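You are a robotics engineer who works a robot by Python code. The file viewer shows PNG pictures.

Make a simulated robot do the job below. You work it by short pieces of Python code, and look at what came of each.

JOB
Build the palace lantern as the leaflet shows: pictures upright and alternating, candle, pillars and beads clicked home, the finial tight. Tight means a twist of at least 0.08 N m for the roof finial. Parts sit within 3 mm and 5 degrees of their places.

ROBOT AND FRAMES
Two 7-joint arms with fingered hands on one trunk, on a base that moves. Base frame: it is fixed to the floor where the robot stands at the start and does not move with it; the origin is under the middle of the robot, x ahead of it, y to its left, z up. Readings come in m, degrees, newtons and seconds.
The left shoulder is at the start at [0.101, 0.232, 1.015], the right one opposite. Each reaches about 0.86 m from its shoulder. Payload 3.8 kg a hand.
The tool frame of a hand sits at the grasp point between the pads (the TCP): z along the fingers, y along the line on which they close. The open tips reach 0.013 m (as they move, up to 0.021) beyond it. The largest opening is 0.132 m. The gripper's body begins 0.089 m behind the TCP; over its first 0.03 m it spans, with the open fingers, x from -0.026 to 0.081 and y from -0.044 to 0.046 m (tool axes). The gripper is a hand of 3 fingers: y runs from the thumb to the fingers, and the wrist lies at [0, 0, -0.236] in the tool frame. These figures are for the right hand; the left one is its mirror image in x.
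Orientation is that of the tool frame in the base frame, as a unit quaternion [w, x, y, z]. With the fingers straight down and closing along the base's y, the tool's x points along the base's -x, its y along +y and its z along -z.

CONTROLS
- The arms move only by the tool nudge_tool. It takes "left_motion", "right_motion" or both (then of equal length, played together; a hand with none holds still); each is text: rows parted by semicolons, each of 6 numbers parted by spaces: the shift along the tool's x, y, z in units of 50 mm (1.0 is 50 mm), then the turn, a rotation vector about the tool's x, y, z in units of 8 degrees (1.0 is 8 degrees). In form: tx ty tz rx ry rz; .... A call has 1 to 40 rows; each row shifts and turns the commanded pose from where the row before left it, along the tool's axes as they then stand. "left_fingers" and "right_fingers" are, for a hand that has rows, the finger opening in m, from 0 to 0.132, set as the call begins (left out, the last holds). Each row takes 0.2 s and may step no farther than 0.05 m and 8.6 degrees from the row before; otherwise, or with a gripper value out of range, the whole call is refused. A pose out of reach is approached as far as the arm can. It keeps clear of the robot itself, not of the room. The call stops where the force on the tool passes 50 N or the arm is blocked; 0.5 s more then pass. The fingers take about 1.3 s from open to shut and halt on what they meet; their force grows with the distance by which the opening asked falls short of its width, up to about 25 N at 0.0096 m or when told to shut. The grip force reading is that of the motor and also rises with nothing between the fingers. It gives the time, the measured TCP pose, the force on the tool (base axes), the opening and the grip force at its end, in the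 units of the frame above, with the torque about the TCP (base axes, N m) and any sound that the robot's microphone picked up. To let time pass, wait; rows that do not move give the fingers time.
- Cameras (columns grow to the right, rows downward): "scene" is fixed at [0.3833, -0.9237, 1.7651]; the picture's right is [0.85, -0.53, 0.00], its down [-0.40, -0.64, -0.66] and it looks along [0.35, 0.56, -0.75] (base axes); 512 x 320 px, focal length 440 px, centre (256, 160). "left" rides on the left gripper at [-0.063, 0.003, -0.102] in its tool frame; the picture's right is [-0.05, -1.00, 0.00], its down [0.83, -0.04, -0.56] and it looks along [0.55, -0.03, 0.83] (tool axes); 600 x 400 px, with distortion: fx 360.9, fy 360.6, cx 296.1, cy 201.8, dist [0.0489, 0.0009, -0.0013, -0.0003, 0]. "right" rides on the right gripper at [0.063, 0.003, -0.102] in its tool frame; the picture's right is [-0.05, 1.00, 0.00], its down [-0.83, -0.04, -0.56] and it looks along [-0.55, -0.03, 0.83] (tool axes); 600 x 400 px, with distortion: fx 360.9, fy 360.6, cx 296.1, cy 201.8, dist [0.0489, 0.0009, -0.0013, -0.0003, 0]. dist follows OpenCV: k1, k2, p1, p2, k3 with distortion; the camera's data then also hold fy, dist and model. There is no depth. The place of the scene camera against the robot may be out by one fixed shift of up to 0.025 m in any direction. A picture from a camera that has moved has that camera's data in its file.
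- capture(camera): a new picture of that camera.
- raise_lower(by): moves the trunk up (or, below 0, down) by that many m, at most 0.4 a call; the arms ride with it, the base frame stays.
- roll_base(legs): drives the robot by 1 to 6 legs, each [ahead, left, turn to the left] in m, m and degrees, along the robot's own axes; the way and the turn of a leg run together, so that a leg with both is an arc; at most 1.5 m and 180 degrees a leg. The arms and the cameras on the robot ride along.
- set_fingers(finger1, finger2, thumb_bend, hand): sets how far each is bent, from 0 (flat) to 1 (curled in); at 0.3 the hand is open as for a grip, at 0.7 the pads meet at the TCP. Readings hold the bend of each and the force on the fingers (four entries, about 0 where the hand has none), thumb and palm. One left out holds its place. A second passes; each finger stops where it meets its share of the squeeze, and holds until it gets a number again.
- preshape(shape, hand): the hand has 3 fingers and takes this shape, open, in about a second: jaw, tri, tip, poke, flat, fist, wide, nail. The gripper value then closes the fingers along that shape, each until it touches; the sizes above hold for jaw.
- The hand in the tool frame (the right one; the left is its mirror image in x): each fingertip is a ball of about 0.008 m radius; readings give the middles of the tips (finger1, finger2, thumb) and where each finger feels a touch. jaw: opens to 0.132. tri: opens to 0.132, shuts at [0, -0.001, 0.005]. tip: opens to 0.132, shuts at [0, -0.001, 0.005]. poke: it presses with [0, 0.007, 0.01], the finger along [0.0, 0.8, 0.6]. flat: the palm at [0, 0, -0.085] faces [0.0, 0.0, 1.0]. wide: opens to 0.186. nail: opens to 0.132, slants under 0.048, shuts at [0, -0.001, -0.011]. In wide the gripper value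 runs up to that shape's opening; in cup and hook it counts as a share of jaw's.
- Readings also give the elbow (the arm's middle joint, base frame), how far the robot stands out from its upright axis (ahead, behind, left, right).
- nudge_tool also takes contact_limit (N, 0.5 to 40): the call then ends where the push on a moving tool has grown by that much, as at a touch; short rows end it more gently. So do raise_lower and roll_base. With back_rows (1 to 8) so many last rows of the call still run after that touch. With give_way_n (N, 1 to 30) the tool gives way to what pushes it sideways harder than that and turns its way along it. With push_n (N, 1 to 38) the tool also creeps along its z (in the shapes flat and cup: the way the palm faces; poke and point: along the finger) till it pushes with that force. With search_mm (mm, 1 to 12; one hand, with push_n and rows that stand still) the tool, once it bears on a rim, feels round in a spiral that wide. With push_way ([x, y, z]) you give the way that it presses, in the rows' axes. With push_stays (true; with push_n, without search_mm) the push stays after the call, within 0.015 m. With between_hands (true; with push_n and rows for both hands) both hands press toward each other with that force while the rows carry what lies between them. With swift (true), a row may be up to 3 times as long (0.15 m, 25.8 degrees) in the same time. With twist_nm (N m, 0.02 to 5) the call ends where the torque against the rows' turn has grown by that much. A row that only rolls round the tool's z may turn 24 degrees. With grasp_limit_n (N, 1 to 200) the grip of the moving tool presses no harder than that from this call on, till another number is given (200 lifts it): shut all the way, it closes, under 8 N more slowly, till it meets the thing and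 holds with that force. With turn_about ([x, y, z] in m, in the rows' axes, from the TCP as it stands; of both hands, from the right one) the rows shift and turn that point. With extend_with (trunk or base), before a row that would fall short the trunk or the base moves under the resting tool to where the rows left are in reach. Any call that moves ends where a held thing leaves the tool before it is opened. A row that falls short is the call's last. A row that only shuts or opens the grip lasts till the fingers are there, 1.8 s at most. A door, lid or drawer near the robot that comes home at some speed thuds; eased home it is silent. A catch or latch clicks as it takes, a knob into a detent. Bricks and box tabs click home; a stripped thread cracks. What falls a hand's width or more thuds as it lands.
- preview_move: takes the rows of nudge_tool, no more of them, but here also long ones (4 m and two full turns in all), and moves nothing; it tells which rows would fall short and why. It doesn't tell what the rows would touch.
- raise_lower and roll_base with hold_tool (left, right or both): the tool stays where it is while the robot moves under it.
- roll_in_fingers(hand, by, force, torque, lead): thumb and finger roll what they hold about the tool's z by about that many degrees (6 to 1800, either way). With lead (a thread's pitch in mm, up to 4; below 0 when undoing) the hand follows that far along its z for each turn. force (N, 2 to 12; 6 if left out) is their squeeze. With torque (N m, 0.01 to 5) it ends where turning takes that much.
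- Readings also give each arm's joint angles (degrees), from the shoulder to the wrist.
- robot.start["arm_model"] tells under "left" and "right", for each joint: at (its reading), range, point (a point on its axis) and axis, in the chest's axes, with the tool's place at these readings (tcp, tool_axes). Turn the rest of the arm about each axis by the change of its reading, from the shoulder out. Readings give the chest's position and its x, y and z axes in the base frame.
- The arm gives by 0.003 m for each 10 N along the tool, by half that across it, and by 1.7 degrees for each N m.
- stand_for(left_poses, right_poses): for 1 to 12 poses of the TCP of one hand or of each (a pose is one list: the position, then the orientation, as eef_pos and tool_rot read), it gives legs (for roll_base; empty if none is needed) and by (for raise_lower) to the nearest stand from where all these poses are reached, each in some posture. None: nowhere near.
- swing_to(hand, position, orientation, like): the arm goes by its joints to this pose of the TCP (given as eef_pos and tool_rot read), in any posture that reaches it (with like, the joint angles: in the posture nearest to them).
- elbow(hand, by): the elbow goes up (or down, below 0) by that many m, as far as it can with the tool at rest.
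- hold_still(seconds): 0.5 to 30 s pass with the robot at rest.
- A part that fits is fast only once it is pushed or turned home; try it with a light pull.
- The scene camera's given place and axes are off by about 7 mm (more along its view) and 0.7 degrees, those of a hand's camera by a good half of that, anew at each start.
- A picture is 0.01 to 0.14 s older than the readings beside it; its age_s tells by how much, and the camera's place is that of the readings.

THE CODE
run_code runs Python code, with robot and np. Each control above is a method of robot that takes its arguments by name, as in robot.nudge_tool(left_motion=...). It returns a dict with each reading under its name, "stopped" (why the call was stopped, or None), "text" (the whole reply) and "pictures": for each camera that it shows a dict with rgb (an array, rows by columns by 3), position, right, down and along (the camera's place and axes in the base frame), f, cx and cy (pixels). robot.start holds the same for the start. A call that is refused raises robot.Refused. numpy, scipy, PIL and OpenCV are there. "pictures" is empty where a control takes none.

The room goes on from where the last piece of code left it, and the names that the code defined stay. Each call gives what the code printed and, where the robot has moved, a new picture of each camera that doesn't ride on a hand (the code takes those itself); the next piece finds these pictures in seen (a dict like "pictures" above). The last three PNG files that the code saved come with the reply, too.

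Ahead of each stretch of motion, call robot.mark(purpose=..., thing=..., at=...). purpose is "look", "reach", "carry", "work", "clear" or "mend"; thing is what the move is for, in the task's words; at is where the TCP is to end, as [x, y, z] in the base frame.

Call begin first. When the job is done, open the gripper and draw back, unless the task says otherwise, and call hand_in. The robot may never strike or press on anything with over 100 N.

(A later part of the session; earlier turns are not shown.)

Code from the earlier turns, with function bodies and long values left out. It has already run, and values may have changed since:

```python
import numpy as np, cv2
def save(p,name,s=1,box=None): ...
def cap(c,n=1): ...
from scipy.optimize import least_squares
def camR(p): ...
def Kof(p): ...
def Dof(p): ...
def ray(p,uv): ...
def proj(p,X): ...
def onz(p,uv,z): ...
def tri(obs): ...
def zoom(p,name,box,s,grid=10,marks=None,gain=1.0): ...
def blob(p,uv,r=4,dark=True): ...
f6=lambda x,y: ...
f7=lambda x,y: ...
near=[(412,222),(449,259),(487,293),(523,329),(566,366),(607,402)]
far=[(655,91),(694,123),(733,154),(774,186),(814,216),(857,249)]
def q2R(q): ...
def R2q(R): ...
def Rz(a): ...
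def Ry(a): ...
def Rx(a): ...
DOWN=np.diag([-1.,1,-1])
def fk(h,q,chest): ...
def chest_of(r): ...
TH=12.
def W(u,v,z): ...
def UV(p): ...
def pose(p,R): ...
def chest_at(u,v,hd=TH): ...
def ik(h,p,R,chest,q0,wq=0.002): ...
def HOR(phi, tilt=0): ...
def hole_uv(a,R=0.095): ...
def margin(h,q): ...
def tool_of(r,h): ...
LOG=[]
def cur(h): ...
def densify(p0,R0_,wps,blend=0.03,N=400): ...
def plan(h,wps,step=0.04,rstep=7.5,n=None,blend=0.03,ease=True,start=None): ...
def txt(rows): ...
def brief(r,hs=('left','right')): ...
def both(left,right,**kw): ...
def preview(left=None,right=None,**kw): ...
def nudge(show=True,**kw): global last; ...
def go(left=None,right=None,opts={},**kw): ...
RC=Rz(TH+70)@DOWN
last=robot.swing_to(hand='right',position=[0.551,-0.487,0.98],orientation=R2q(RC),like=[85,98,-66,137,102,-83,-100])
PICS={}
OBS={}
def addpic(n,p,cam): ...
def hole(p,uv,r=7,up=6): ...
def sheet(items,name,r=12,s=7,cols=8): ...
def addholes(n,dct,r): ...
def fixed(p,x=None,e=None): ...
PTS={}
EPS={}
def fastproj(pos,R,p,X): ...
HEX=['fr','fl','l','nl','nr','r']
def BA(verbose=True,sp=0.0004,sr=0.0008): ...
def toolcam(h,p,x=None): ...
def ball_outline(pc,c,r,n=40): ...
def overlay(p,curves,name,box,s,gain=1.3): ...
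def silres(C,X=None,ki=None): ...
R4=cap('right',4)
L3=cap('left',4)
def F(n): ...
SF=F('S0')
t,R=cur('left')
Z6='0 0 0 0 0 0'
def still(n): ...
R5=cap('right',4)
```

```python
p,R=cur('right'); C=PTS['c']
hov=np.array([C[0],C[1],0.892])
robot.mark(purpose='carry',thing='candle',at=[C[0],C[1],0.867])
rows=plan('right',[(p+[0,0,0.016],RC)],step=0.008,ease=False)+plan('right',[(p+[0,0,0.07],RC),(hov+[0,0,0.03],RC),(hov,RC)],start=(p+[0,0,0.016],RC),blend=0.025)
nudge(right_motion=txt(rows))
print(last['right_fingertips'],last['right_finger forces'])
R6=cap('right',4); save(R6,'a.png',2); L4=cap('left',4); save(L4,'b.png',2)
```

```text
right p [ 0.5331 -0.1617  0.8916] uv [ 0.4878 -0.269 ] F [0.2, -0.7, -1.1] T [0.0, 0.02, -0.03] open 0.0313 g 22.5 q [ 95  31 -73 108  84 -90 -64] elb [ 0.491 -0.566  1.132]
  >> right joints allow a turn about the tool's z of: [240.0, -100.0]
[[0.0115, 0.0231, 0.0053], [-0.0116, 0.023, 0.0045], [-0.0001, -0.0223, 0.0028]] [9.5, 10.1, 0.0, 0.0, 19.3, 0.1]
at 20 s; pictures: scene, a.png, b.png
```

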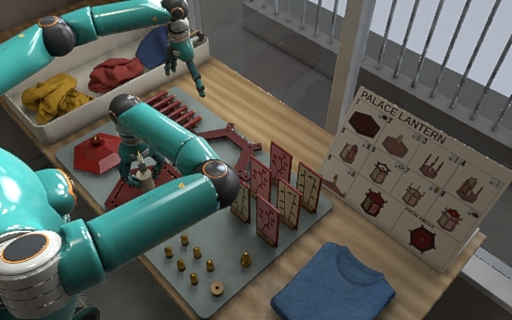

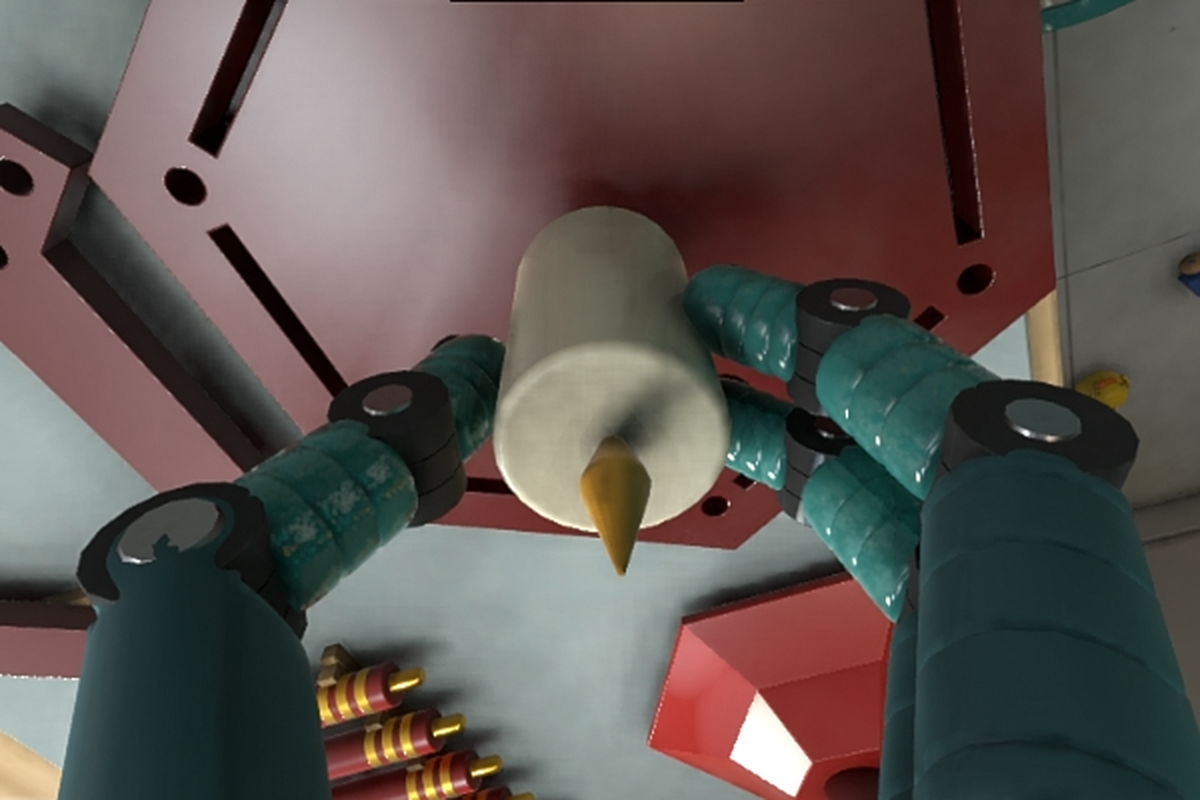

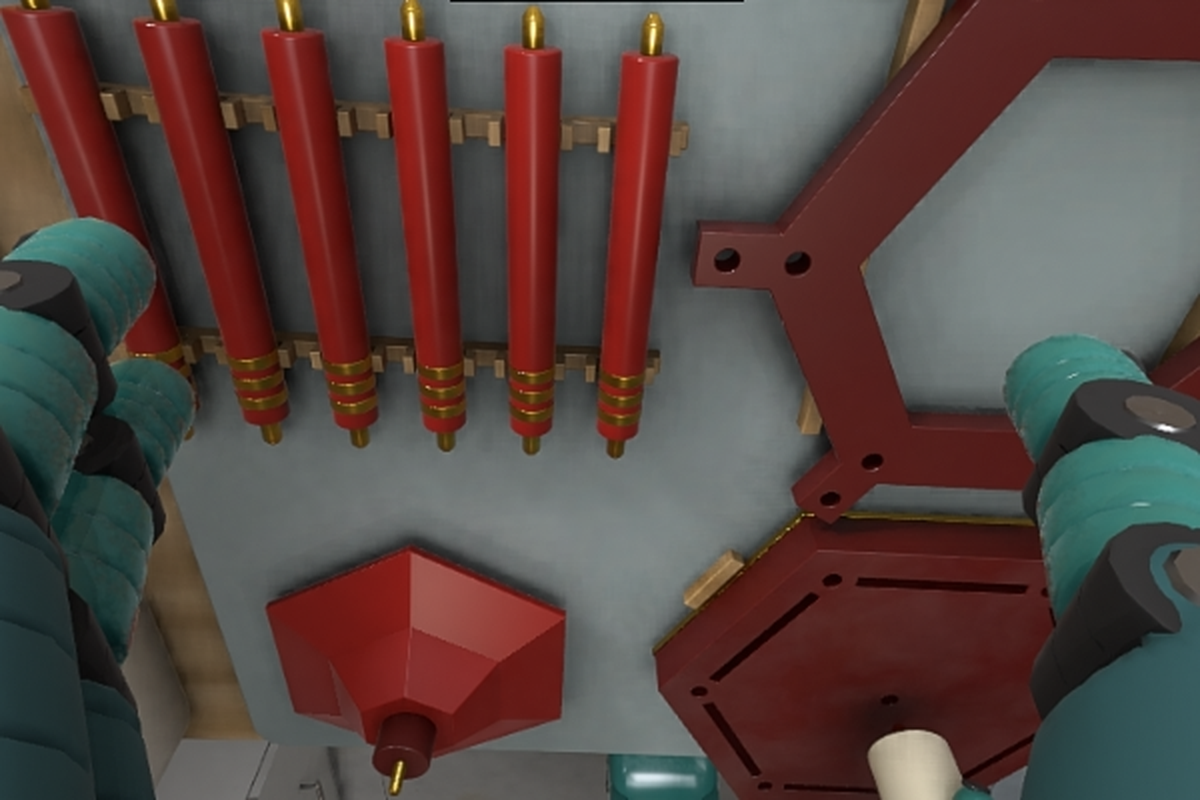

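```python
from scipy.ndimage import map_coordinates, gaussian_filter1d
def unit(v): v=np.array(v,float); return v/np.linalg.norm(v)
def P2(pc,X): return fastproj(np.array(pc['position']),np.array([pc['right'],pc['down'],pc['along']]).T,pc,np.atleast_2d(X))
def cyl_sides(cam,B,ax,r,s0,s1,n=20):
    w=cam-B; w=w-ax*(w@ax); D=np.linalg.norm(w); w=w/D; t=np.cross(ax,w); c=r/D; s=np.sqrt(1-c*c)
    L=np.linspace(s0,s1,n)[:,None]*ax
    return [B+r*(c*w+s*t)+L,B+r*(c*w-s*t)+L]
def arc(cam,Cc,ax,r,a0,a1,n=20):
    w=cam-Cc; w=unit(w-ax*(w@ax)); t=np.cross(ax,w); a=np.radians(np.linspace(a0,a1,n))[:,None]
    return Cc+r*(np.cos(a)*w+np.sin(a)*t)
def edge_search(img,uv,nrm,rng_):
    ts=np.arange(-rng_-1.5,rng_+1.51,0.25); xy=uv[:,None,:]+ts[None,:,None]*nrm[:,None,:]
    tg=np.c_[-nrm[:,1],nrm[:,0]]
    prof=0
    for o in (-1,0,1):
        q=xy+o*tg[:,None,:]; prof=prof+np.stack([map_coordinates(img[...,c],[q[...,1],q[...,0]],order=1,mode='nearest') for c in range(3)],-1)/3
    g=np.linalg.norm(gaussian_filter1d(prof,2,axis=1,order=1),axis=2)*4
    gw=g*np.exp(-0.5*(ts/(rng_*1.0))**2); gw[:,np.abs(ts)>rng_]=0
    j=gw.argmax(1); out=np.zeros(len(uv)); stg=np.zeros(len(uv))
    for i,k in enumerate(j):
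        lo,hi=max(k-3,0),min(k+4,len(ts)); k=lo+g[i,lo:hi].argmax(); lo,hi=max(k-3,0),min(k+4,len(ts)); w=np.clip(g[i,lo:hi]-0.6*g[i,k],0,None)+1e-9
        out[i]=(w*ts[lo:hi]).sum()/w.sum(); stg[i]=g[i,k]
    return out,stg
def fit_edges(views,model,x0,sig,ranges=(6,3,2,1.5),ming=3,extra=None,keep=None):
    """views: list of camera dicts; model(x,pc)-> list of 3D polylines"""
    x=np.array(x0,float); x0=x.copy(); sig=np.array(sig,float)
    imgs=[np.asarray(pc['rgb']).astype(float) for pc in views]
    for rg in ranges:
        data=[]
        for vi,(pc,img) in enumerate(zip(views,imgs)):
            cs=[P2(pc,c) for c in model(x,pc)]; uv=np.concatenate(cs); tg=np.concatenate([np.gradient(c,axis=0) for c in cs]); tg/=np.linalg.norm(tg,axis=1)[:,None]+1e-12
            nr=np.c_[-tg[:,1],tg[:,0]]; d,s=edge_search(img,uv,nr,rg)
            ok=(s>ming)&(uv[:,0]>3)&(uv[:,1]>3)&(uv[:,0]<img.shape[1]-4)&(uv[:,1]<img.shape[0]-4)
            if keep is not None: ok&=keep(vi,uv)
            data.append((uv+d[:,None]*nr,nr,ok))
        def f(y):
            xx=x0+y*sig; o=[(((P2(pc,np.concatenate(model(xx,pc)))-e)*nr).sum(1)[ok])/0.5 for pc,(e,nr,ok) in zip(views,data)]
            if extra: o.append(extra(xx))
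            return np.concatenate(o+[y])
        s=least_squares(f,(x-x0)/sig,loss='cauchy',f_scale=1.5); x=x0+s.x*sig
    r=s.fun[:-len(x)]*0.5; J=s.jac; sd=np.sqrt(np.diag(np.linalg.inv(J.T@J+1e-9*np.eye(len(x)))))*sig
    return x,sd,(round(float(np.median(np.abs(r))),2),int((np.abs(r)<1).sum()),len(r))
def candle_curves(T,ax,r,h,pc):
    cam=pc['position']
    return cyl_sides(cam,T,ax,r,-h+0.002,-0.002,14)+[arc(cam,T-ax*h,ax,r,-60,60),arc(cam,T-ax*0.0005,ax,r-0.0002,100,260)]
m=lambda x,pc: candle_curves(x[:3],np.array([0,0,1.]),x[3],x[4],pc)
x,sd,q=fit_edges([F('R3'),F('R4'),F('R0')],m,[*PTS['ctop'],0.018,0.06],[.002,.002,.003,.002,.005]); print(x,sd*1000,q)
CR,CHH=x[3],x[4]; FL=PTS['flame'][2]-x[2]; print(FL)
overlay(R4,[(P2(F('R4'),c),(0,255,0)) for c in m(x,F('R4'))],'b.png',(220,85,380,300),4)
addpic('R6',R6,'right'); addholes('R6',{'fr':(92.3,92.7),'nl':(487.7,139.3),'l':(357.7,253)},14)
BA(1)
pc=F('R6'); t,R=cur('right')
def m2(x,pc): return candle_curves(x[:3],unit([x[3],x[4],1]),CR,CHH,pc)
ex=lambda x:(P2(pc,x[:3]+FL*unit([x[3],x[4],1]))[0]-[310.3,286.7])/0.3
x,sd,q=fit_edges([pc],m2,[*(t+[0,0,0.015]),0,0],[.003,.003,.002,.05,.05],extra=ex,ranges=(8,4,2,1.5)); print(x,sd*1000,q)
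ax=unit([x[3],x[4],1]); pin=x[:3]-ax*(CHH+0.009); print('pin-hole mm',(pin-PTS['c'])*1000,'tilt',np.degrees(x[3:5]))
overlay(R6,[(P2(pc,c),(0,255,0)) for c in m2(x,pc)]+[(P2(pc,x[:3]+FL*ax),(0,255,0))],'a.png',(220,85,390,300),5)
print(R.T@(R6['position']-t))
```

```text
[ 0.5609 -0.4876  0.8656  0.0191  0.0591] [0.0405 0.0903 0.1484 0.0433 0.3696] (0.4, 182, 202)
0.026020015407573593
scene [ 7.3 -6.6 -7. ] [ 0.19  0.28 -0.04] sd [4.2 5.  3. ] [0.22 0.2  0.15]
left [-2.5  0.   6.7] [0.28 0.01 0.05] sd [0.5 0.3 0.4] [0.1  0.11 0.08]
right [-0.8 -2.6 -8.5] [-0.53  0.23  0.35] sd [0.3 0.3 0.4] [0.07 0.07 0.06]
{'S0': (0.1, 0.2, [0.0, -0.0, -0.0]), 'R0': (0.15, 0.8, [0.2, -0.2, 0.1]), 'R1': (0.17, 0.3, [-0.6, 0.2, 0.5]), 'R3': (0.26, 1.4, [0.3, 0.2, -0.0]), 'L2': (0.19, 0.4, [0.2, -0.1, -0.1]), 'R4': (0.18, 0.4, [0.1, 0.2, -0.1]), 'L3': (0.08, 0.2, [0.0, -0.2, 0.0]), 'R6': (0.13, 0.2, [0.4, -0.0, -0.2])}
[ 0.5321 -0.1594  0.9076 -0.015  -0.0041] [0.0566 0.2257 0.1796 1.5384 3.6302] (0.17, 63, 68)
pin-hole mm [-0.2437  1.8194 18.1098] tilt [-0.86   -0.2329]
[ 0.0611  0.0014 -0.101 ]
at 20 s; pictures: b.png, a.png
```

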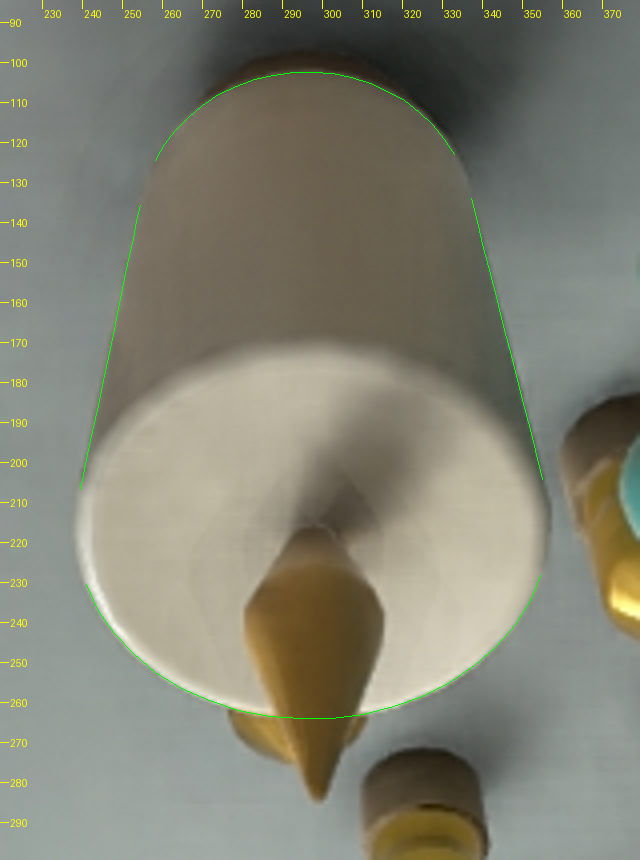

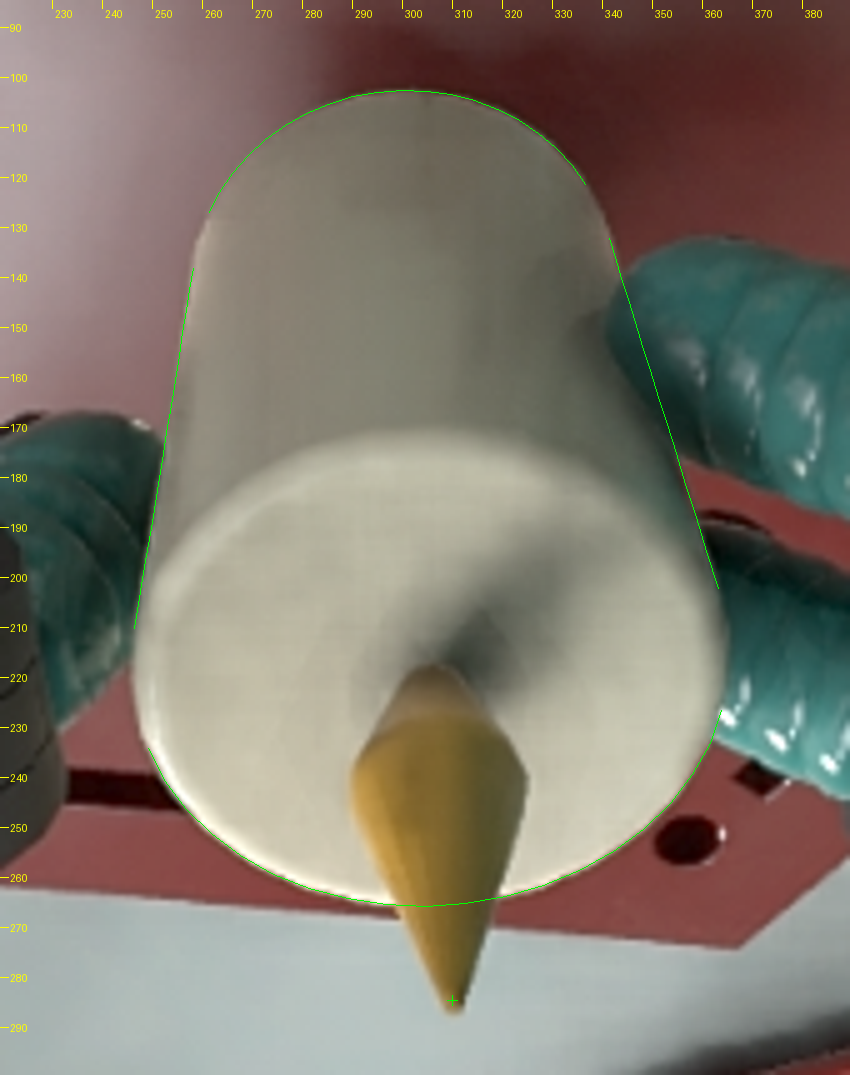

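```python
def rel(h,d,n=1,dR=None):
    p,R=cur(h); r=np.r_[R.T@np.array(d)/0.05,np.zeros(3) if dR is None else R.T@np.array(dR)/8]/n
    return [r]*n
nudge(right_motion=txt(rel('right',[0.0002,-0.0015,-0.012],2)+rel('right',[0,0,-0.004],1)))
robot.mark(purpose='work',thing='candle',at=[C[0],C[1],0.865])
nudge(right_motion=still(3),push_n=16,search_mm=4)
print(last['text'])
R7=cap('right',2); save(R7,'a.png',2); L5=cap('left',2); zoom(L5,'b.png',(380,300,540,400),6)
```

```text
right p [ 0.5318 -0.1637  0.8744] uv [ 0.4861 -0.2707] F [0.6, 0.4, 0.3] T [0.0, 0.03, 0.01] open 0.0313 g 22.2 q [ 94  31 -75 108  82 -89 -64] elb [ 0.49  -0.569  1.123]
  >> right joints allow a turn about the tool's z of: [240.0, -100.0]
STOPPED stopped in row 3 (right hand): it sank and bears again, or is held from two sides; the commanded pose is now the measured one
right p [ 0.5333 -0.163   0.8635] uv [ 0.4878 -0.2703] F [0.8, 2.0, 2.0] T [0.02, 0.02, -0.01] open 0.0317 g 24.6 q [ 93  30 -75 106  81 -88 -65] elb [ 0.487 -0.568  1.119]
  >> right joints allow a turn about the tool's z of: [240.0, -100.0] | the right tool went since the first touch: [0.0011, 0.0005, -0.0011] | heard: snap | stopped in row 3 (right hand): it sank and bears again, or is held from two sides; the commanded pose is now the measured one
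time_s: 23.4
left_eef_pos: [0.7667, 0.0622, 0.9599]
left_tool_rot: [-0.001, -0.105, 0.994, 0.0]
left_contact_force: [-0.1, -0.2, 0.1]
left_mean force: [0.05, 0.0, -0.12]
left_wrist_torque: [0.07, -0.02, 0.0]
left_opening: 0.132
left_grasp_force: 0.1
left_shape: jaw
left_bend: [0.3, 0.3, 0.3]
left_finger forces: [0.0, 0.1, 0.1, 0.0, 0.0, 0.0]
left_fingertips: [[-0.0121, 0.0736, 0.0045], [0.012, 0.0744, 0.0045], [-0.0003, -0.0743, 0.0037]]
left_joint angles: [101.9, 39.5, -72.2, 45.2, -88.8, 92.7, -62.6]
left_elbow: [0.4719, 0.1113, 1.1848]
right_eef_pos: [0.5333, -0.163, 0.8635]
right_tool_rot: [-0.002, -0.659, 0.752, 0.001]
right_contact_force: [0.8, 2.0, 2.0]
right_mean force: [1.07, 0.47, 4.45]
right_wrist_torque: [0.02, 0.02, -0.01]
right_opening: 0.0317
right_grasp_force: 24.6
right_shape: jaw
right_bend: [0.61, 0.61, 0.61]
right_finger forces: [12.3, 13.2, 0.0, 0.1, 25.1, 0.0]
right_fingertips: [[0.0115, 0.0234, 0.0044], [-0.0124, 0.0232, 0.0037], [-0.0001, -0.0223, 0.0028]]
right_touch: [[0.0089, 0.0174, 0.0037], [-0.0084, 0.0195, 0.0046], [-0.0005, -0.0168, 0.0024]]
right_joint angles: [92.8, 30.5, -75.4, 106.5, 80.9, -87.9, -65.2]
right_elbow: [0.5944, -0.4542, 1.1187]
right joints allow a turn about the tool's z of: [240.0, -100.0]
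the right tool went since the first touch: [0.0011, 0.0005, -0.0011]
trunk travel left (down, up): [-0.45, 0.031]
robot x, y, heading: [0.1747, -0.2653, 12.2]
stands out: [0.734, 0.28, 0.37, 0.33]
chest position: [0.1833, -0.2637, 1.1558]
chest axes: [[0.9437, 0.2021, -0.2617], [-0.2094, 0.9778, 0.0], [0.2559, 0.0548, 0.9651]]
heard: snap
stopped in row 3 (right hand): it sank and bears again, or is held from two sides; the commanded pose is now the measured one
at 23 s; pictures: scene, a.png, b.png
```

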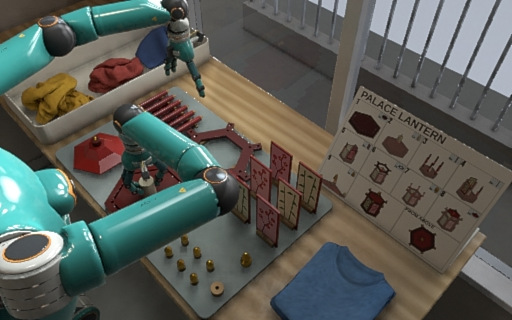

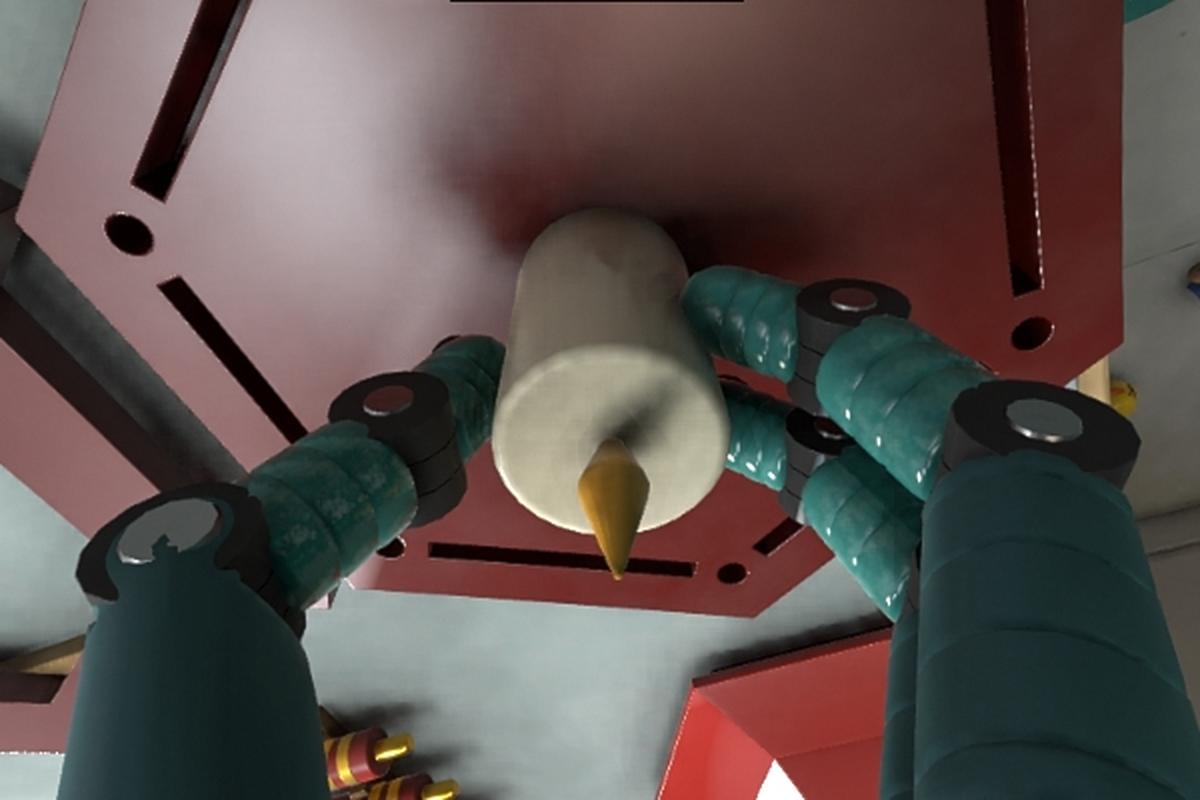

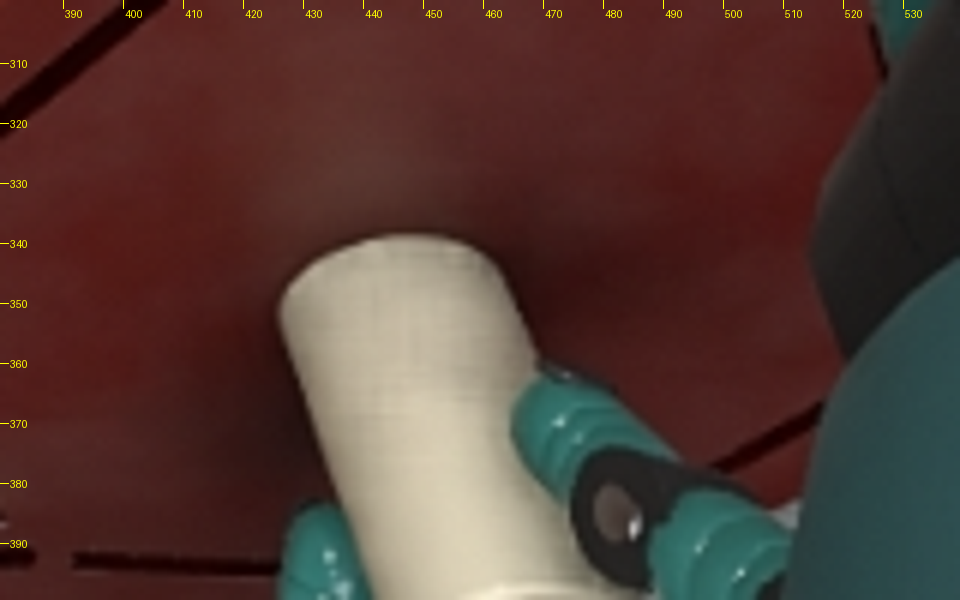

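```python
nudge(right_motion=txt(rel('right',[0,0,0.0016],1))+'; '+still(3))
print(last['right_mean force'])
```

```text
right p [ 0.5334 -0.163   0.8637] uv [ 0.4879 -0.2703] F [-0.4, 0.5, -3.0] T [0.03, 0.05, -0.01] open 0.0317 g 25.4 q [ 93  30 -75 106  81 -88 -65] elb [ 0.487 -0.568  1.119]
  >> right joints allow a turn about the tool's z of: [240.0, -100.0]
[0.24, 0.02, -1.76]
at 24 s; pictures: scene
```

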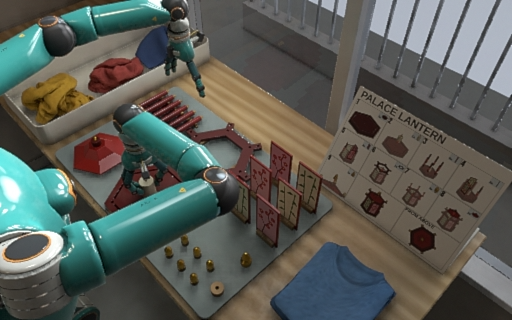

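```python
zoom(R6,'a.png',(140,305,290,400),9,gain=1.4)
zoom(L3,'b.png',(230,0,360,100),10,gain=1.4)
def pil_curves(B,ax,r,L,pc,ends=True):
    cam=pc['position']; o=cyl_sides(cam,B,ax,r,0.03,L-0.003,30)
    if ends: o+=[arc(cam,B+ax*0.0003,ax,r-0.0002,-70,-25,5),arc(cam,B+ax*0.0003,ax,r-0.0002,25,70,5)]
    return o
PIL={}
for i,v in enumerate([-0.114,-0.078,-0.042,-0.006]):
    m=lambda x,pc: pil_curves(W(x[0],x[1],0.8095),W(1,x[2],0),x[3],0.14,pc)
    x,sd,q=fit_edges([F('L3')],m,[0.644,v,0,0.008],[.003,.002,.02,.001]); print(x,sd*1000,q)
pc=F('L3')
print('shoulder far',[UV(onz(pc,a,0.8095)) for a in [(311,27.5),(339,28.5)]],'near',[UV(onz(pc,a,0.8095)) for a in [(298.7,214),(319,215)]])
for z in (0.80,0.805,0.81): print(z,[UV(onz(pc,a,z)) for a in [(298.5,62.5),(304.7,62.5),(298.5,75),(304.7,75),(292.5,180),(292.5,189.5)]])
```

```text
[ 0.6462 -0.1137  0.0002  0.0088] [0.2244 0.1333 1.4566 0.0496] (0.11, 70, 70)
[ 0.6462 -0.0777  0.0011  0.0088] [0.2184 0.1252 1.3623 0.0482] (0.13, 70, 70)
[ 0.6461 -0.0419  0.003   0.0087] [0.2111 0.1303 1.395  0.0479] (0.14, 70, 70)
[ 0.6458 -0.0058  0.0027  0.0086] [0.2131 0.1351 1.4484 0.0476] (0.18, 69, 70)
shoulder far [array([ 0.7868, -0.105 ,  0.8095]), array([ 0.7871, -0.1222,  0.8095])] near [array([ 0.6454, -0.1057,  0.8095]), array([ 0.6453, -0.1228,  0.8095])]
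0.8 [array([ 0.764 , -0.0987,  0.8   ]), array([ 0.7642, -0.1028,  0.8   ]), array([ 0.7559, -0.0991,  0.8   ]), array([ 0.7562, -0.1034,  0.8   ]), array([ 0.6726, -0.0991,  0.8   ]), array([ 0.6635, -0.0995,  0.8   ])]
0.805 [array([ 0.7651, -0.0985,  0.805 ]), array([ 0.7654, -0.1026,  0.805 ]), array([ 0.7572, -0.099 ,  0.805 ]), array([ 0.7574, -0.1032,  0.805 ]), array([ 0.6755, -0.0989,  0.805 ]), array([ 0.6665, -0.0994,  0.805 ])]
0.81 [array([ 0.7663, -0.0984,  0.81  ]), array([ 0.7665, -0.1025,  0.81  ]), array([ 0.7585, -0.0989,  0.81  ]), array([ 0.7587, -0.103 ,  0.81  ]), array([ 0.6784, -0.0988,  0.81  ]), array([ 0.6696, -0.0993,  0.81  ])]
at 24 s; pictures: a.png, b.png
```

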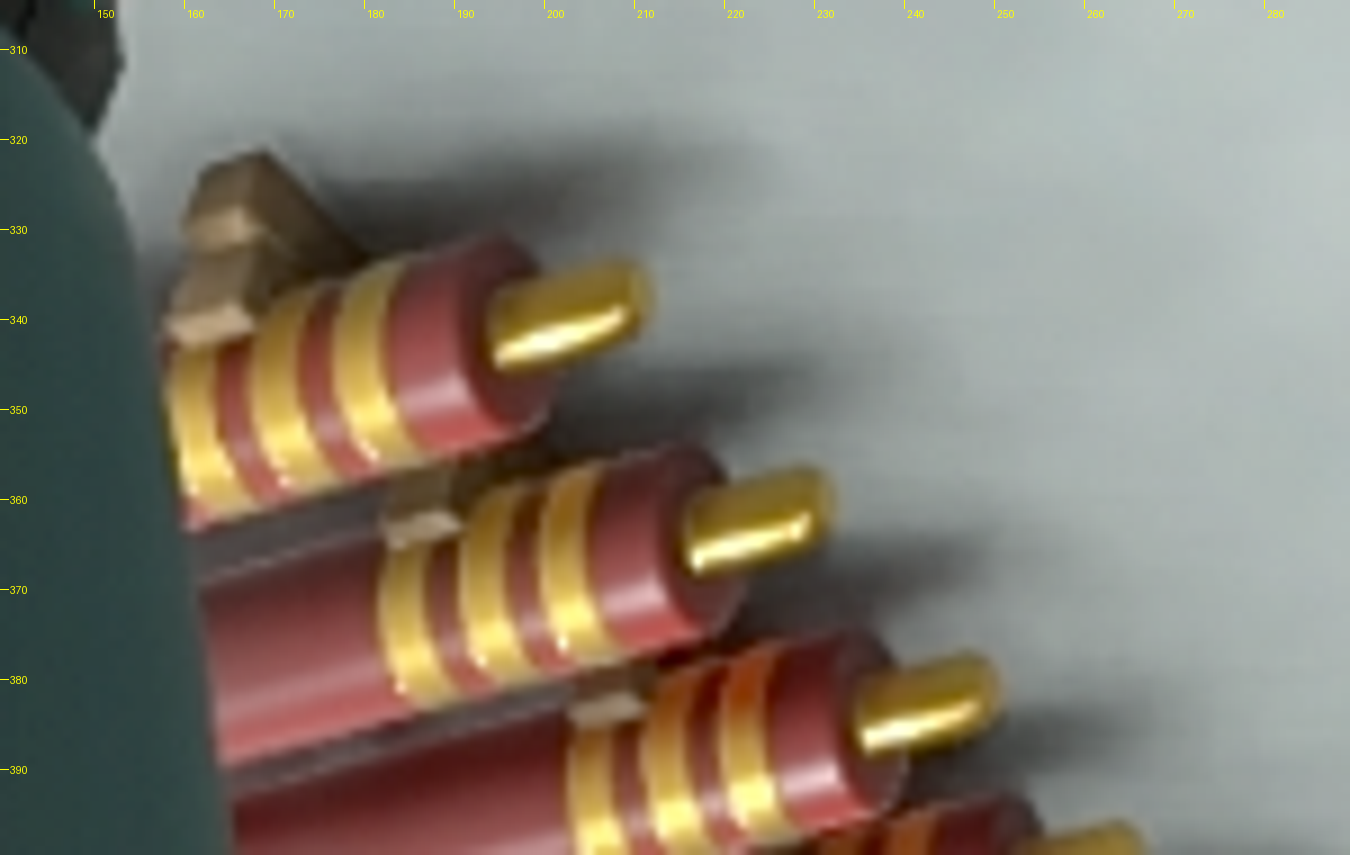

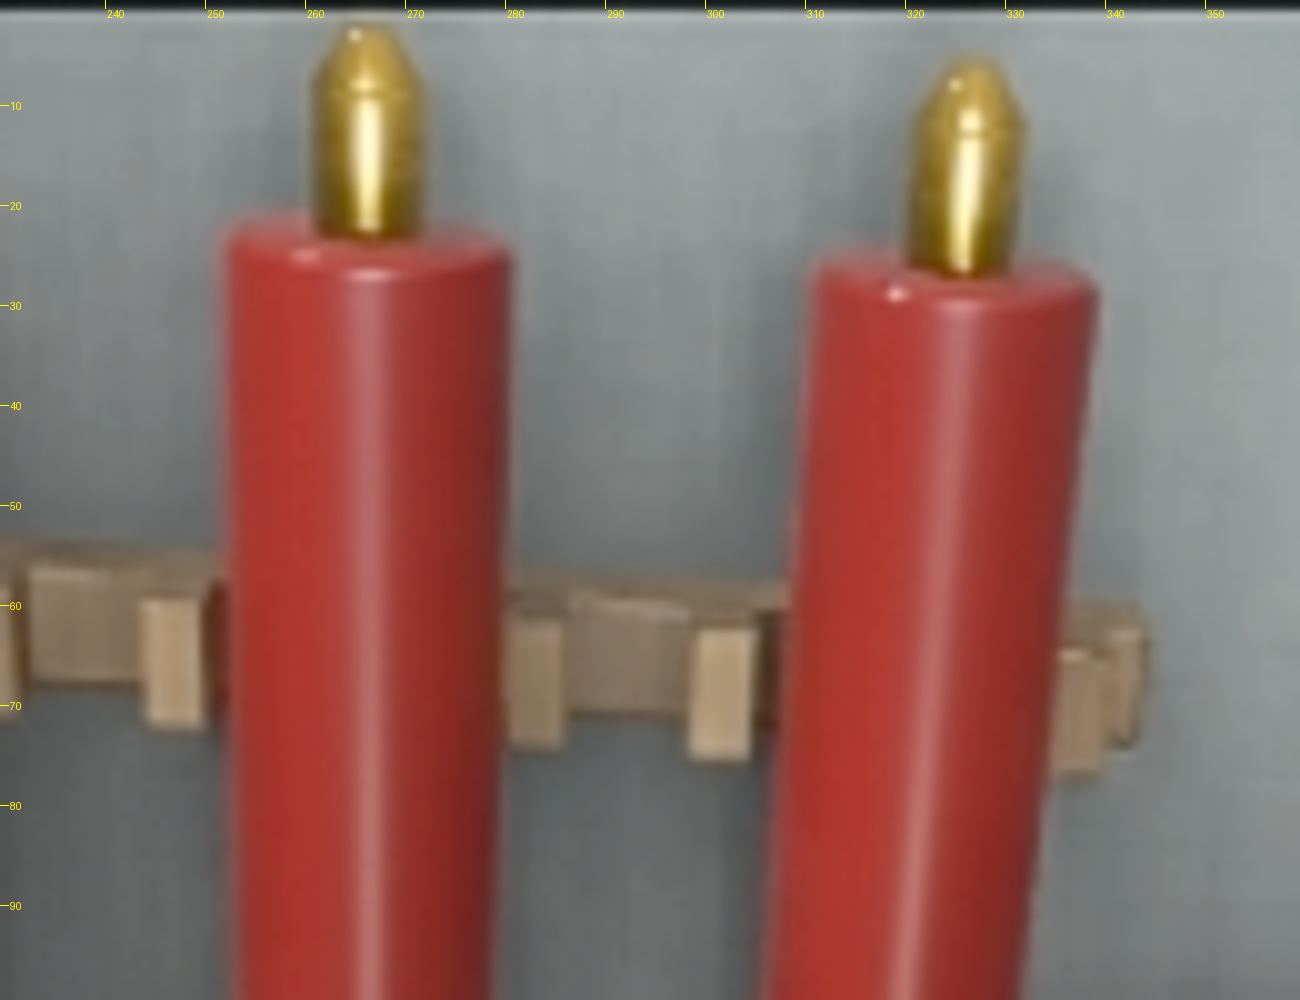

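```python
tc=toolcam('right',R6)
def onx(pc,uv,x):
    o,d=ray(pc,uv); return o+d*(x-o[0])/d[0]
for nm,th,f1 in [('0.132',[(62.5,207),(43,278)],[(549,150),(583,221)]),('0.058',[(153,202.5),(42,278)],[(469,149.5),(562,217)]),('0.031',[(193,199.5),(84,265)],[(427,149),(521,209)])]:
    print(nm,'thumb',[onx(tc,a,x)[1:] for a,x in zip(th,(0.009,0.011))],'finger',[onx(tc,a,x)[1:] for a,x in zip(f1,(0.021,0.023))])
X,e=tri([(F('R6'),(162.9,340.6)),(F('L3'),(324.7,186))]); print('tooth',UV(X),e)
for a,b in [((211.5,337.5),(307.5,227.5)),((231.8,360),(265.3,226)),((250.2,380.7),(222.9,224.2))]:
    X,e=tri([(F('R6'),a),(F('L3'),b)]); print('pin',UV(X),e)
X,e=tri([(F('R6'),(168.6,321)),(F('L3'),(329.5,174.5))]); print('rail foot',UV(X),e)
# box wall
B0=onz(SF,(210,58),0.791); print('box foot',UV(B0),UV(onz(SF,(63,137),0.791)))
for z in (0.84,0.86,0.88,0.90): print(z,UV(onz(SF,(208,39),z)),UV(onz(SF,(62,117),z)))
X,e=tri([(F('L3'),(198.5,396)),(SF,(94.8,136))]); print('stud top',UV(X),e)
print('roof',[UV(tri([(F('L3'),a),(SF,f6(*b))])[0]) for a,b in [((205.5,273),(392,380)),((282.5,305),(402,497)),((133.5,302.5),(237,347)),((280.5,358),(240,595))]])
```

```text
0.132 thumb [array([-0.0705, -0.0171]), array([-0.057 , -0.0489])] finger [array([ 0.0681, -0.0194]), array([ 0.055 , -0.0523])]
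0.058 thumb [array([-0.0435, -0.017 ]), array([-0.0573, -0.0489])] finger [array([ 0.0487, -0.0164]), array([ 0.0522, -0.0508])]
0.031 thumb [array([-0.0315, -0.0164]), array([-0.0497, -0.0453])] finger [array([ 0.0378, -0.0146]), array([ 0.0462, -0.0476])]
tooth [ 0.6724 -0.1249  0.8071] [0.2, 0.2]
pin [ 0.6312 -0.114   0.8091] [0.1, 0.1]
pin [ 0.6311 -0.0779  0.8089] [0.3, 0.3]
pin [ 0.631  -0.0417  0.8088] [0.3, 0.3]
rail foot [ 0.6721 -0.1288  0.7893] [1.9, 1.9]
box foot [1.0357 0.1327 0.791 ] [0.4321 0.1297 0.791 ]
0.84 [1.0663 0.1751 0.84  ] [0.4602 0.1569 0.84  ]
0.86 [1.0475 0.1502 0.86  ] [0.4544 0.1324 0.86  ]
0.88 [1.0287 0.1253 0.88  ] [0.4486 0.1079 0.88  ]
0.9 [1.01   0.1004 0.9   ] [0.4428 0.0834 0.9   ]
stud top [ 0.4798 -0.0224  0.8731] [0.5, 0.5]
roof [array([ 0.5654, -0.0198,  0.8027]), array([ 0.5239, -0.0951,  0.804 ]), array([0.5204, 0.0563, 0.8028]), array([ 0.4328, -0.0959,  0.8042])]
at 24 s; pictures: none, as the robot has not moved
```

```python
MOUNT={'right':np.array([0.0624,0.0026,-0.1019]),'left':np.array([-0.0624,0.0022,-0.1016])}
BA(1)
print('arm corners',[UV(onz(F('L3'),a,0.8135)) for a in [(349.5,115),(347,142.5)]])
PV=[-0.1138,-0.0778,-0.0418,-0.0058,0.0302,0.0662]; PZ=0.809; PU0=0.6462
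def pick_pose(i,u,roll):
    R=Rz(TH)@Rx(roll)@DOWN
    return W(u,PV[i],PZ)-R[:,2]*0.0045,R
gp,gR=pick_pose(0,0.745,25); print(UV(gp),Rz(-TH)@gR)
p,R=cur('right'); RPK=Rz(TH+90)@DOWN
rw=[(p+[0,0,0.075],R),(W(0.50,-0.42,0.985),Rz(TH+82)@DOWN),(W(0.50,-0.54,0.985),RPK)]
lw=[(gp-gR[:,2]*0.06,gR),(gp-gR[:,2]*0.035,gR)]
preview(left=lw+[(gp,gR)],right=rw)
```

```text
scene [ 6.9 -7.  -5.7] [0.17 0.28 0.01] sd [4.2 5.  3. ] [0.22 0.2  0.15]
left [-1.5 -0.4  6.9] [ 0.18 -0.1   0.04] sd [0.5 0.3 0.4] [0.1  0.1  0.08]
right [-0.3 -1.7 -8.8] [-0.45  0.2   0.37] sd [0.3 0.3 0.4] [0.07 0.07 0.06]
{'S0': (0.11, 0.2, [0.0, -0.0, -0.0]), 'R0': (0.16, 0.7, [0.2, -0.3, 0.1]), 'R1': (0.15, 0.2, [-0.5, 0.1, 0.4]), 'R3': (0.25, 1.3, [0.2, 0.2, -0.0]), 'L2': (0.18, 0.4, [-0.0, -0.0, -0.3]), 'R4': (0.18, 0.4, [0.1, 0.2, -0.1]), 'L3': (0.05, 0.1, [-0.0, -0.1, 0.0]), 'R6': (0.15, 0.3, [0.1, -0.3, -0.2])}
arm corners [array([ 0.7342, -0.1361,  0.8135]), array([ 0.7137, -0.1371,  0.8135])]
[ 0.745  -0.1157  0.8131] [[-1.     -0.      0.    ]
 [ 0.      0.9063  0.4226]
 [ 0.      0.4226 -0.9063]]
10 rows: every row is in reach
left fingertips at the last pose, as now bent (base frame): [[0.749, 0.112, 0.841], [0.726, 0.107, 0.841], [0.765, -0.023, 0.778]]
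right fingertips at the last pose, as now bent (base frame): [[0.581, -0.44, 0.982], [0.577, -0.416, 0.982], [0.623, -0.419, 0.983]]
at 24 s; pictures: scene
```

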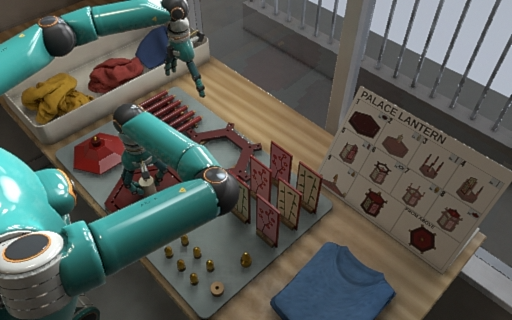

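```python
robot.mark(purpose='clear',thing='candle',at=rw[-1][0].tolist())
rr=[np.zeros(6)]+plan('right',rw,blend=0.025); ll=plan('left',lw,n=len(rr),blend=0.02)
nudge(left_motion=txt(ll),right_motion=txt(rr),left_fingers=0.023,right_fingers=0.10)
L6=cap('left',4); R8=cap('right',4); save(L6,'a.png',2); save(R8,'b.png',2)
print(last['left_fingertips'],UV(cur('left')[0])-UV(lw[-1][0]))
```

```text
left p [0.7549 0.0274 0.8455] uv [ 0.7441 -0.1302] F [0.2, -0.1, 0.3] T [0.0, 0.01, 0.02] open 0.0241 g 0.1 q [  98   20  -87   36 -102   92  -53] elb [ 0.487 -0.085  1.125]
right p [ 0.5998 -0.4234  0.9864] uv [ 0.4987 -0.5389] F [0.3, -0.7, 1.2] T [-0.02, 0.01, 0.01] open 0.0977 g 0.1 q [  86   81  -57  126  100  -93 -114] elb [ 0.35  -0.799  1.204]
  >> left joints allow a turn about the tool's z of: [120.0, -230.0] | right joints allow a turn about the tool's z of: [280.0, -60.0] | heard: pop
[[-0.0127, 0.0182, 0.0036], [0.0114, 0.0184, 0.0039], [0.0005, -0.0204, 0.003]] [-0.0009  0.0003  0.0007]
at 27 s; pictures: scene, a.png, b.png
```

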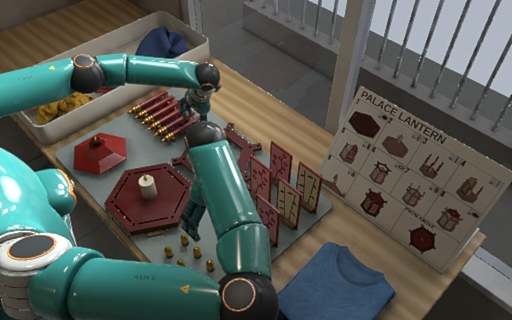

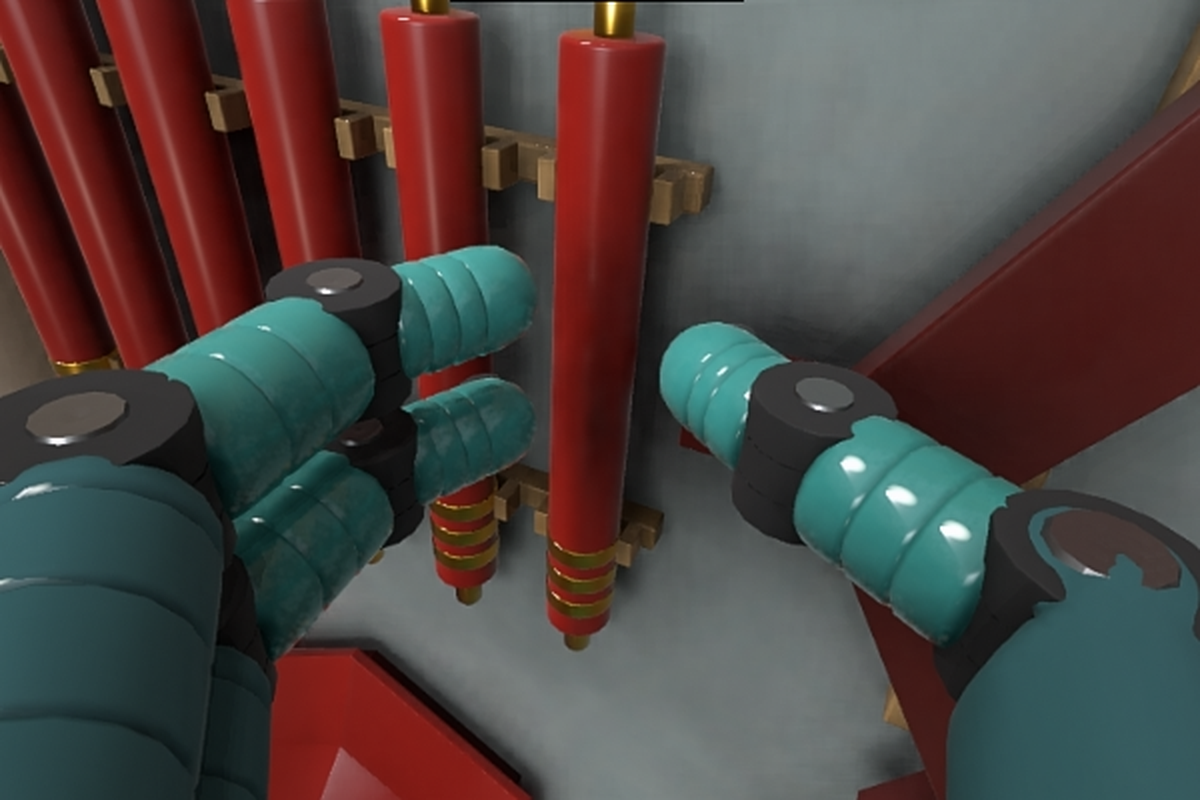

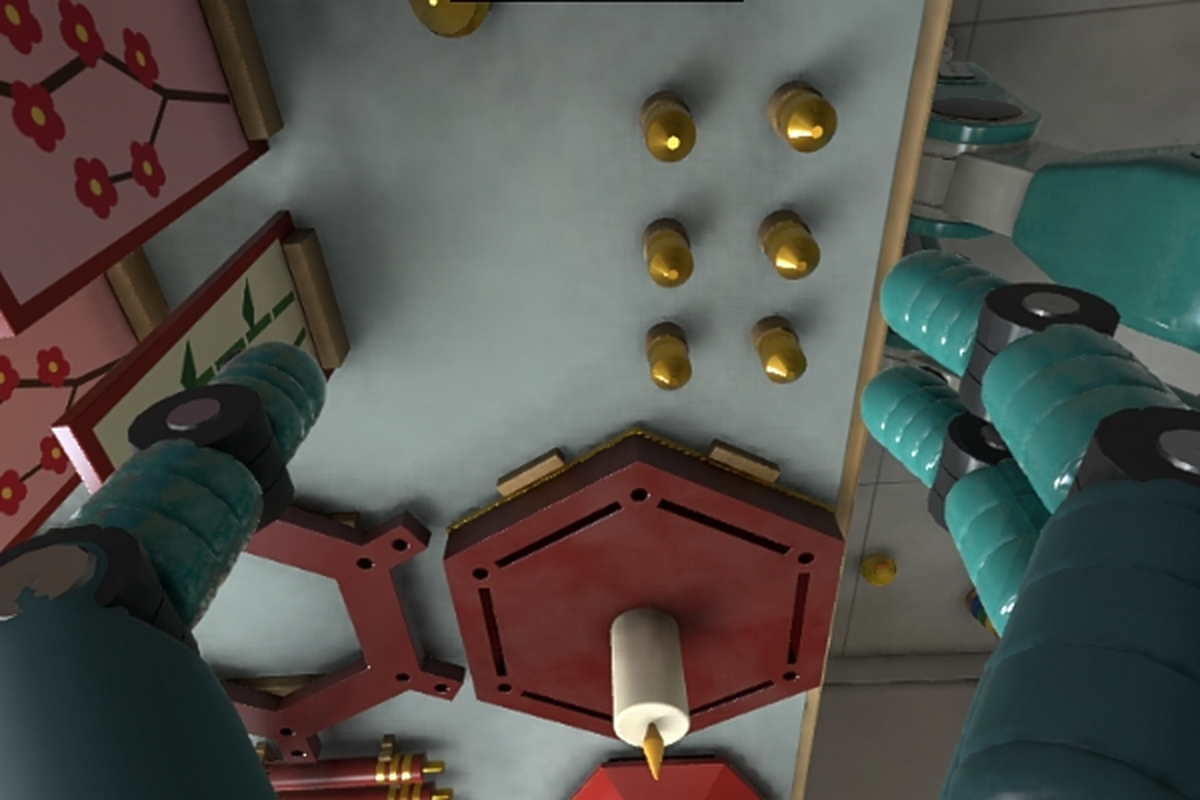

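```python
addpic('R8',R8,'right')
for k in HEX+['a_o','a_i','f_i','f_o','e_o']:
    if k=='l': continue
    uv=P2(fixed(R8),PTS[k])[0]; OBS['R8'][k]=hole(R8,uv,6); print(k,(OBS['R8'][k]-uv).round(1),end='; ')
OBS['R8']['bf3']=blob(R8,(336.5,71),5,False); OBS['R8']['bn3']=(408.3,65.5)
BA(1)
pc=F('R8')
ex=lambda x:(P2(pc,x[:3]+FL*unit([x[3],x[4],1]))[0]-[328,389])/1.0
x,sd,q=fit_edges([pc],m2,[*(PTS['c']+[0,0,0.06]),0,0],[.0003,.0003,.005,.02,.02],ranges=(5,3,2,1.5)); print(x,sd*1000,q,'bottom above base mm',(x[2]-CHH-PTS['c'][2])*1000)
x0=np.r_[PTS['c']+[0,0,CHH],0,0]
overlay(R8,[(P2(pc,c),(0,255,0)) for c in m2(x0,pc)]+[(P2(pc,x0[:3]+[0,0,FL]),(0,255,0))],'a.png',(280,290,370,400),10)
print(LOG[-1][1]['text'])
```

```text
fr [1.8 0.6]; fl [1.8 0.7]; nl [2.2 0.8]; nr [2.6 0.5]; r [2.2 0.5]; a_o [1.6 0.5]; a_i [1.6 0.7]; f_i [1.7 0.6]; f_o [1.6 0.6]; e_o [1.5 0.6]; scene [ 6.8 -7.1 -6.1] [0.16 0.29 0.03] sd [4.1 4.9 3. ] [0.22 0.2  0.15]
left [-1.5 -0.4  6.8] [ 0.15 -0.08  0.07] sd [0.5 0.3 0.4] [0.09 0.1  0.08]
right [-0.3 -1.7 -8.9] [-0.43  0.16  0.39] sd [0.3 0.3 0.4] [0.06 0.07 0.06]
{'S0': (0.11, 0.2, [0.0, -0.0, -0.0]), 'R0': (0.16, 0.7, [0.2, -0.2, 0.0]), 'R1': (0.15, 0.2, [-0.5, 0.1, 0.4]), 'R3': (0.24, 1.3, [0.4, 0.2, -0.2]), 'L2': (0.2, 0.4, [-0.0, 0.1, -0.4]), 'R4': (0.19, 0.4, [0.3, 0.2, -0.2]), 'L3': (0.05, 0.1, [0.1, -0.1, 0.0]), 'R6': (0.15, 0.3, [0.3, -0.3, -0.3]), 'R8': (0.12, 0.4, [-1.2, -0.2, 0.7])}
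[ 0.533  -0.1612  0.8821  0.0116 -0.0458] [ 0.1717  0.2939  0.3146  5.6015 11.2571] (0.18, 66, 68) bottom above base mm 0.9180847252924229
time_s: 27.0
left_eef_pos: [0.7549, 0.0274, 0.8455]
left_tool_rot: [-0.022, -0.102, 0.971, 0.213]
left_contact_force: [0.2, -0.1, 0.3]
left_wrist_torque: [0.0, 0.01, 0.02]
left_opening: 0.0241
left_grasp_force: 0.1
left_shape: jaw
left_bend: [0.64, 0.64, 0.63]
left_finger forces: [0.0, 0.0, 0.1, 0.0, 0.1, 0.0]
left_fingertips: [[-0.0127, 0.0182, 0.0036], [0.0114, 0.0184, 0.0039], [0.0005, -0.0204, 0.003]]
left_joint angles: [98.5, 20.2, -86.6, 35.6, -102.5, 91.7, -52.9]
left_elbow: [0.494, 0.0181, 1.1246]
right_eef_pos: [0.5998, -0.4234, 0.9864]
right_tool_rot: [0.0, 0.775, -0.632, 0.001]
right_contact_force: [0.3, -0.7, 1.2]
right_wrist_torque: [-0.02, 0.01, 0.01]
right_opening: 0.0977
right_grasp_force: 0.1
right_shape: jaw
right_bend: [0.4, 0.4, 0.41]
right_finger forces: [0.0, 0.1, 0.1, 0.0, 0.1, 0.0]
right_fingertips: [[0.0118, 0.0577, 0.0046], [-0.0118, 0.0579, 0.0054], [0.0006, -0.0598, 0.0032]]
right_joint angles: [86.1, 81.2, -57.0, 125.8, 100.0, -92.8, -113.9]
right_elbow: [0.5085, -0.7085, 1.2037]
left joints allow a turn about the tool's z of: [120.0, -230.0]
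right joints allow a turn about the tool's z of: [280.0, -60.0]
trunk travel left (down, up): [-0.45, 0.031]
robot x, y, heading: [0.1748, -0.2653, 12.2]
stands out: [0.716, 0.28, 0.304, 0.566]
chest position: [0.1839, -0.2636, 1.1554]
chest axes: [[0.9433, 0.2021, -0.2634], [-0.2094, 0.9778, 0.0001], [0.2576, 0.0551, 0.9647]]
heard: pop
at 27 s; pictures: a.png
```

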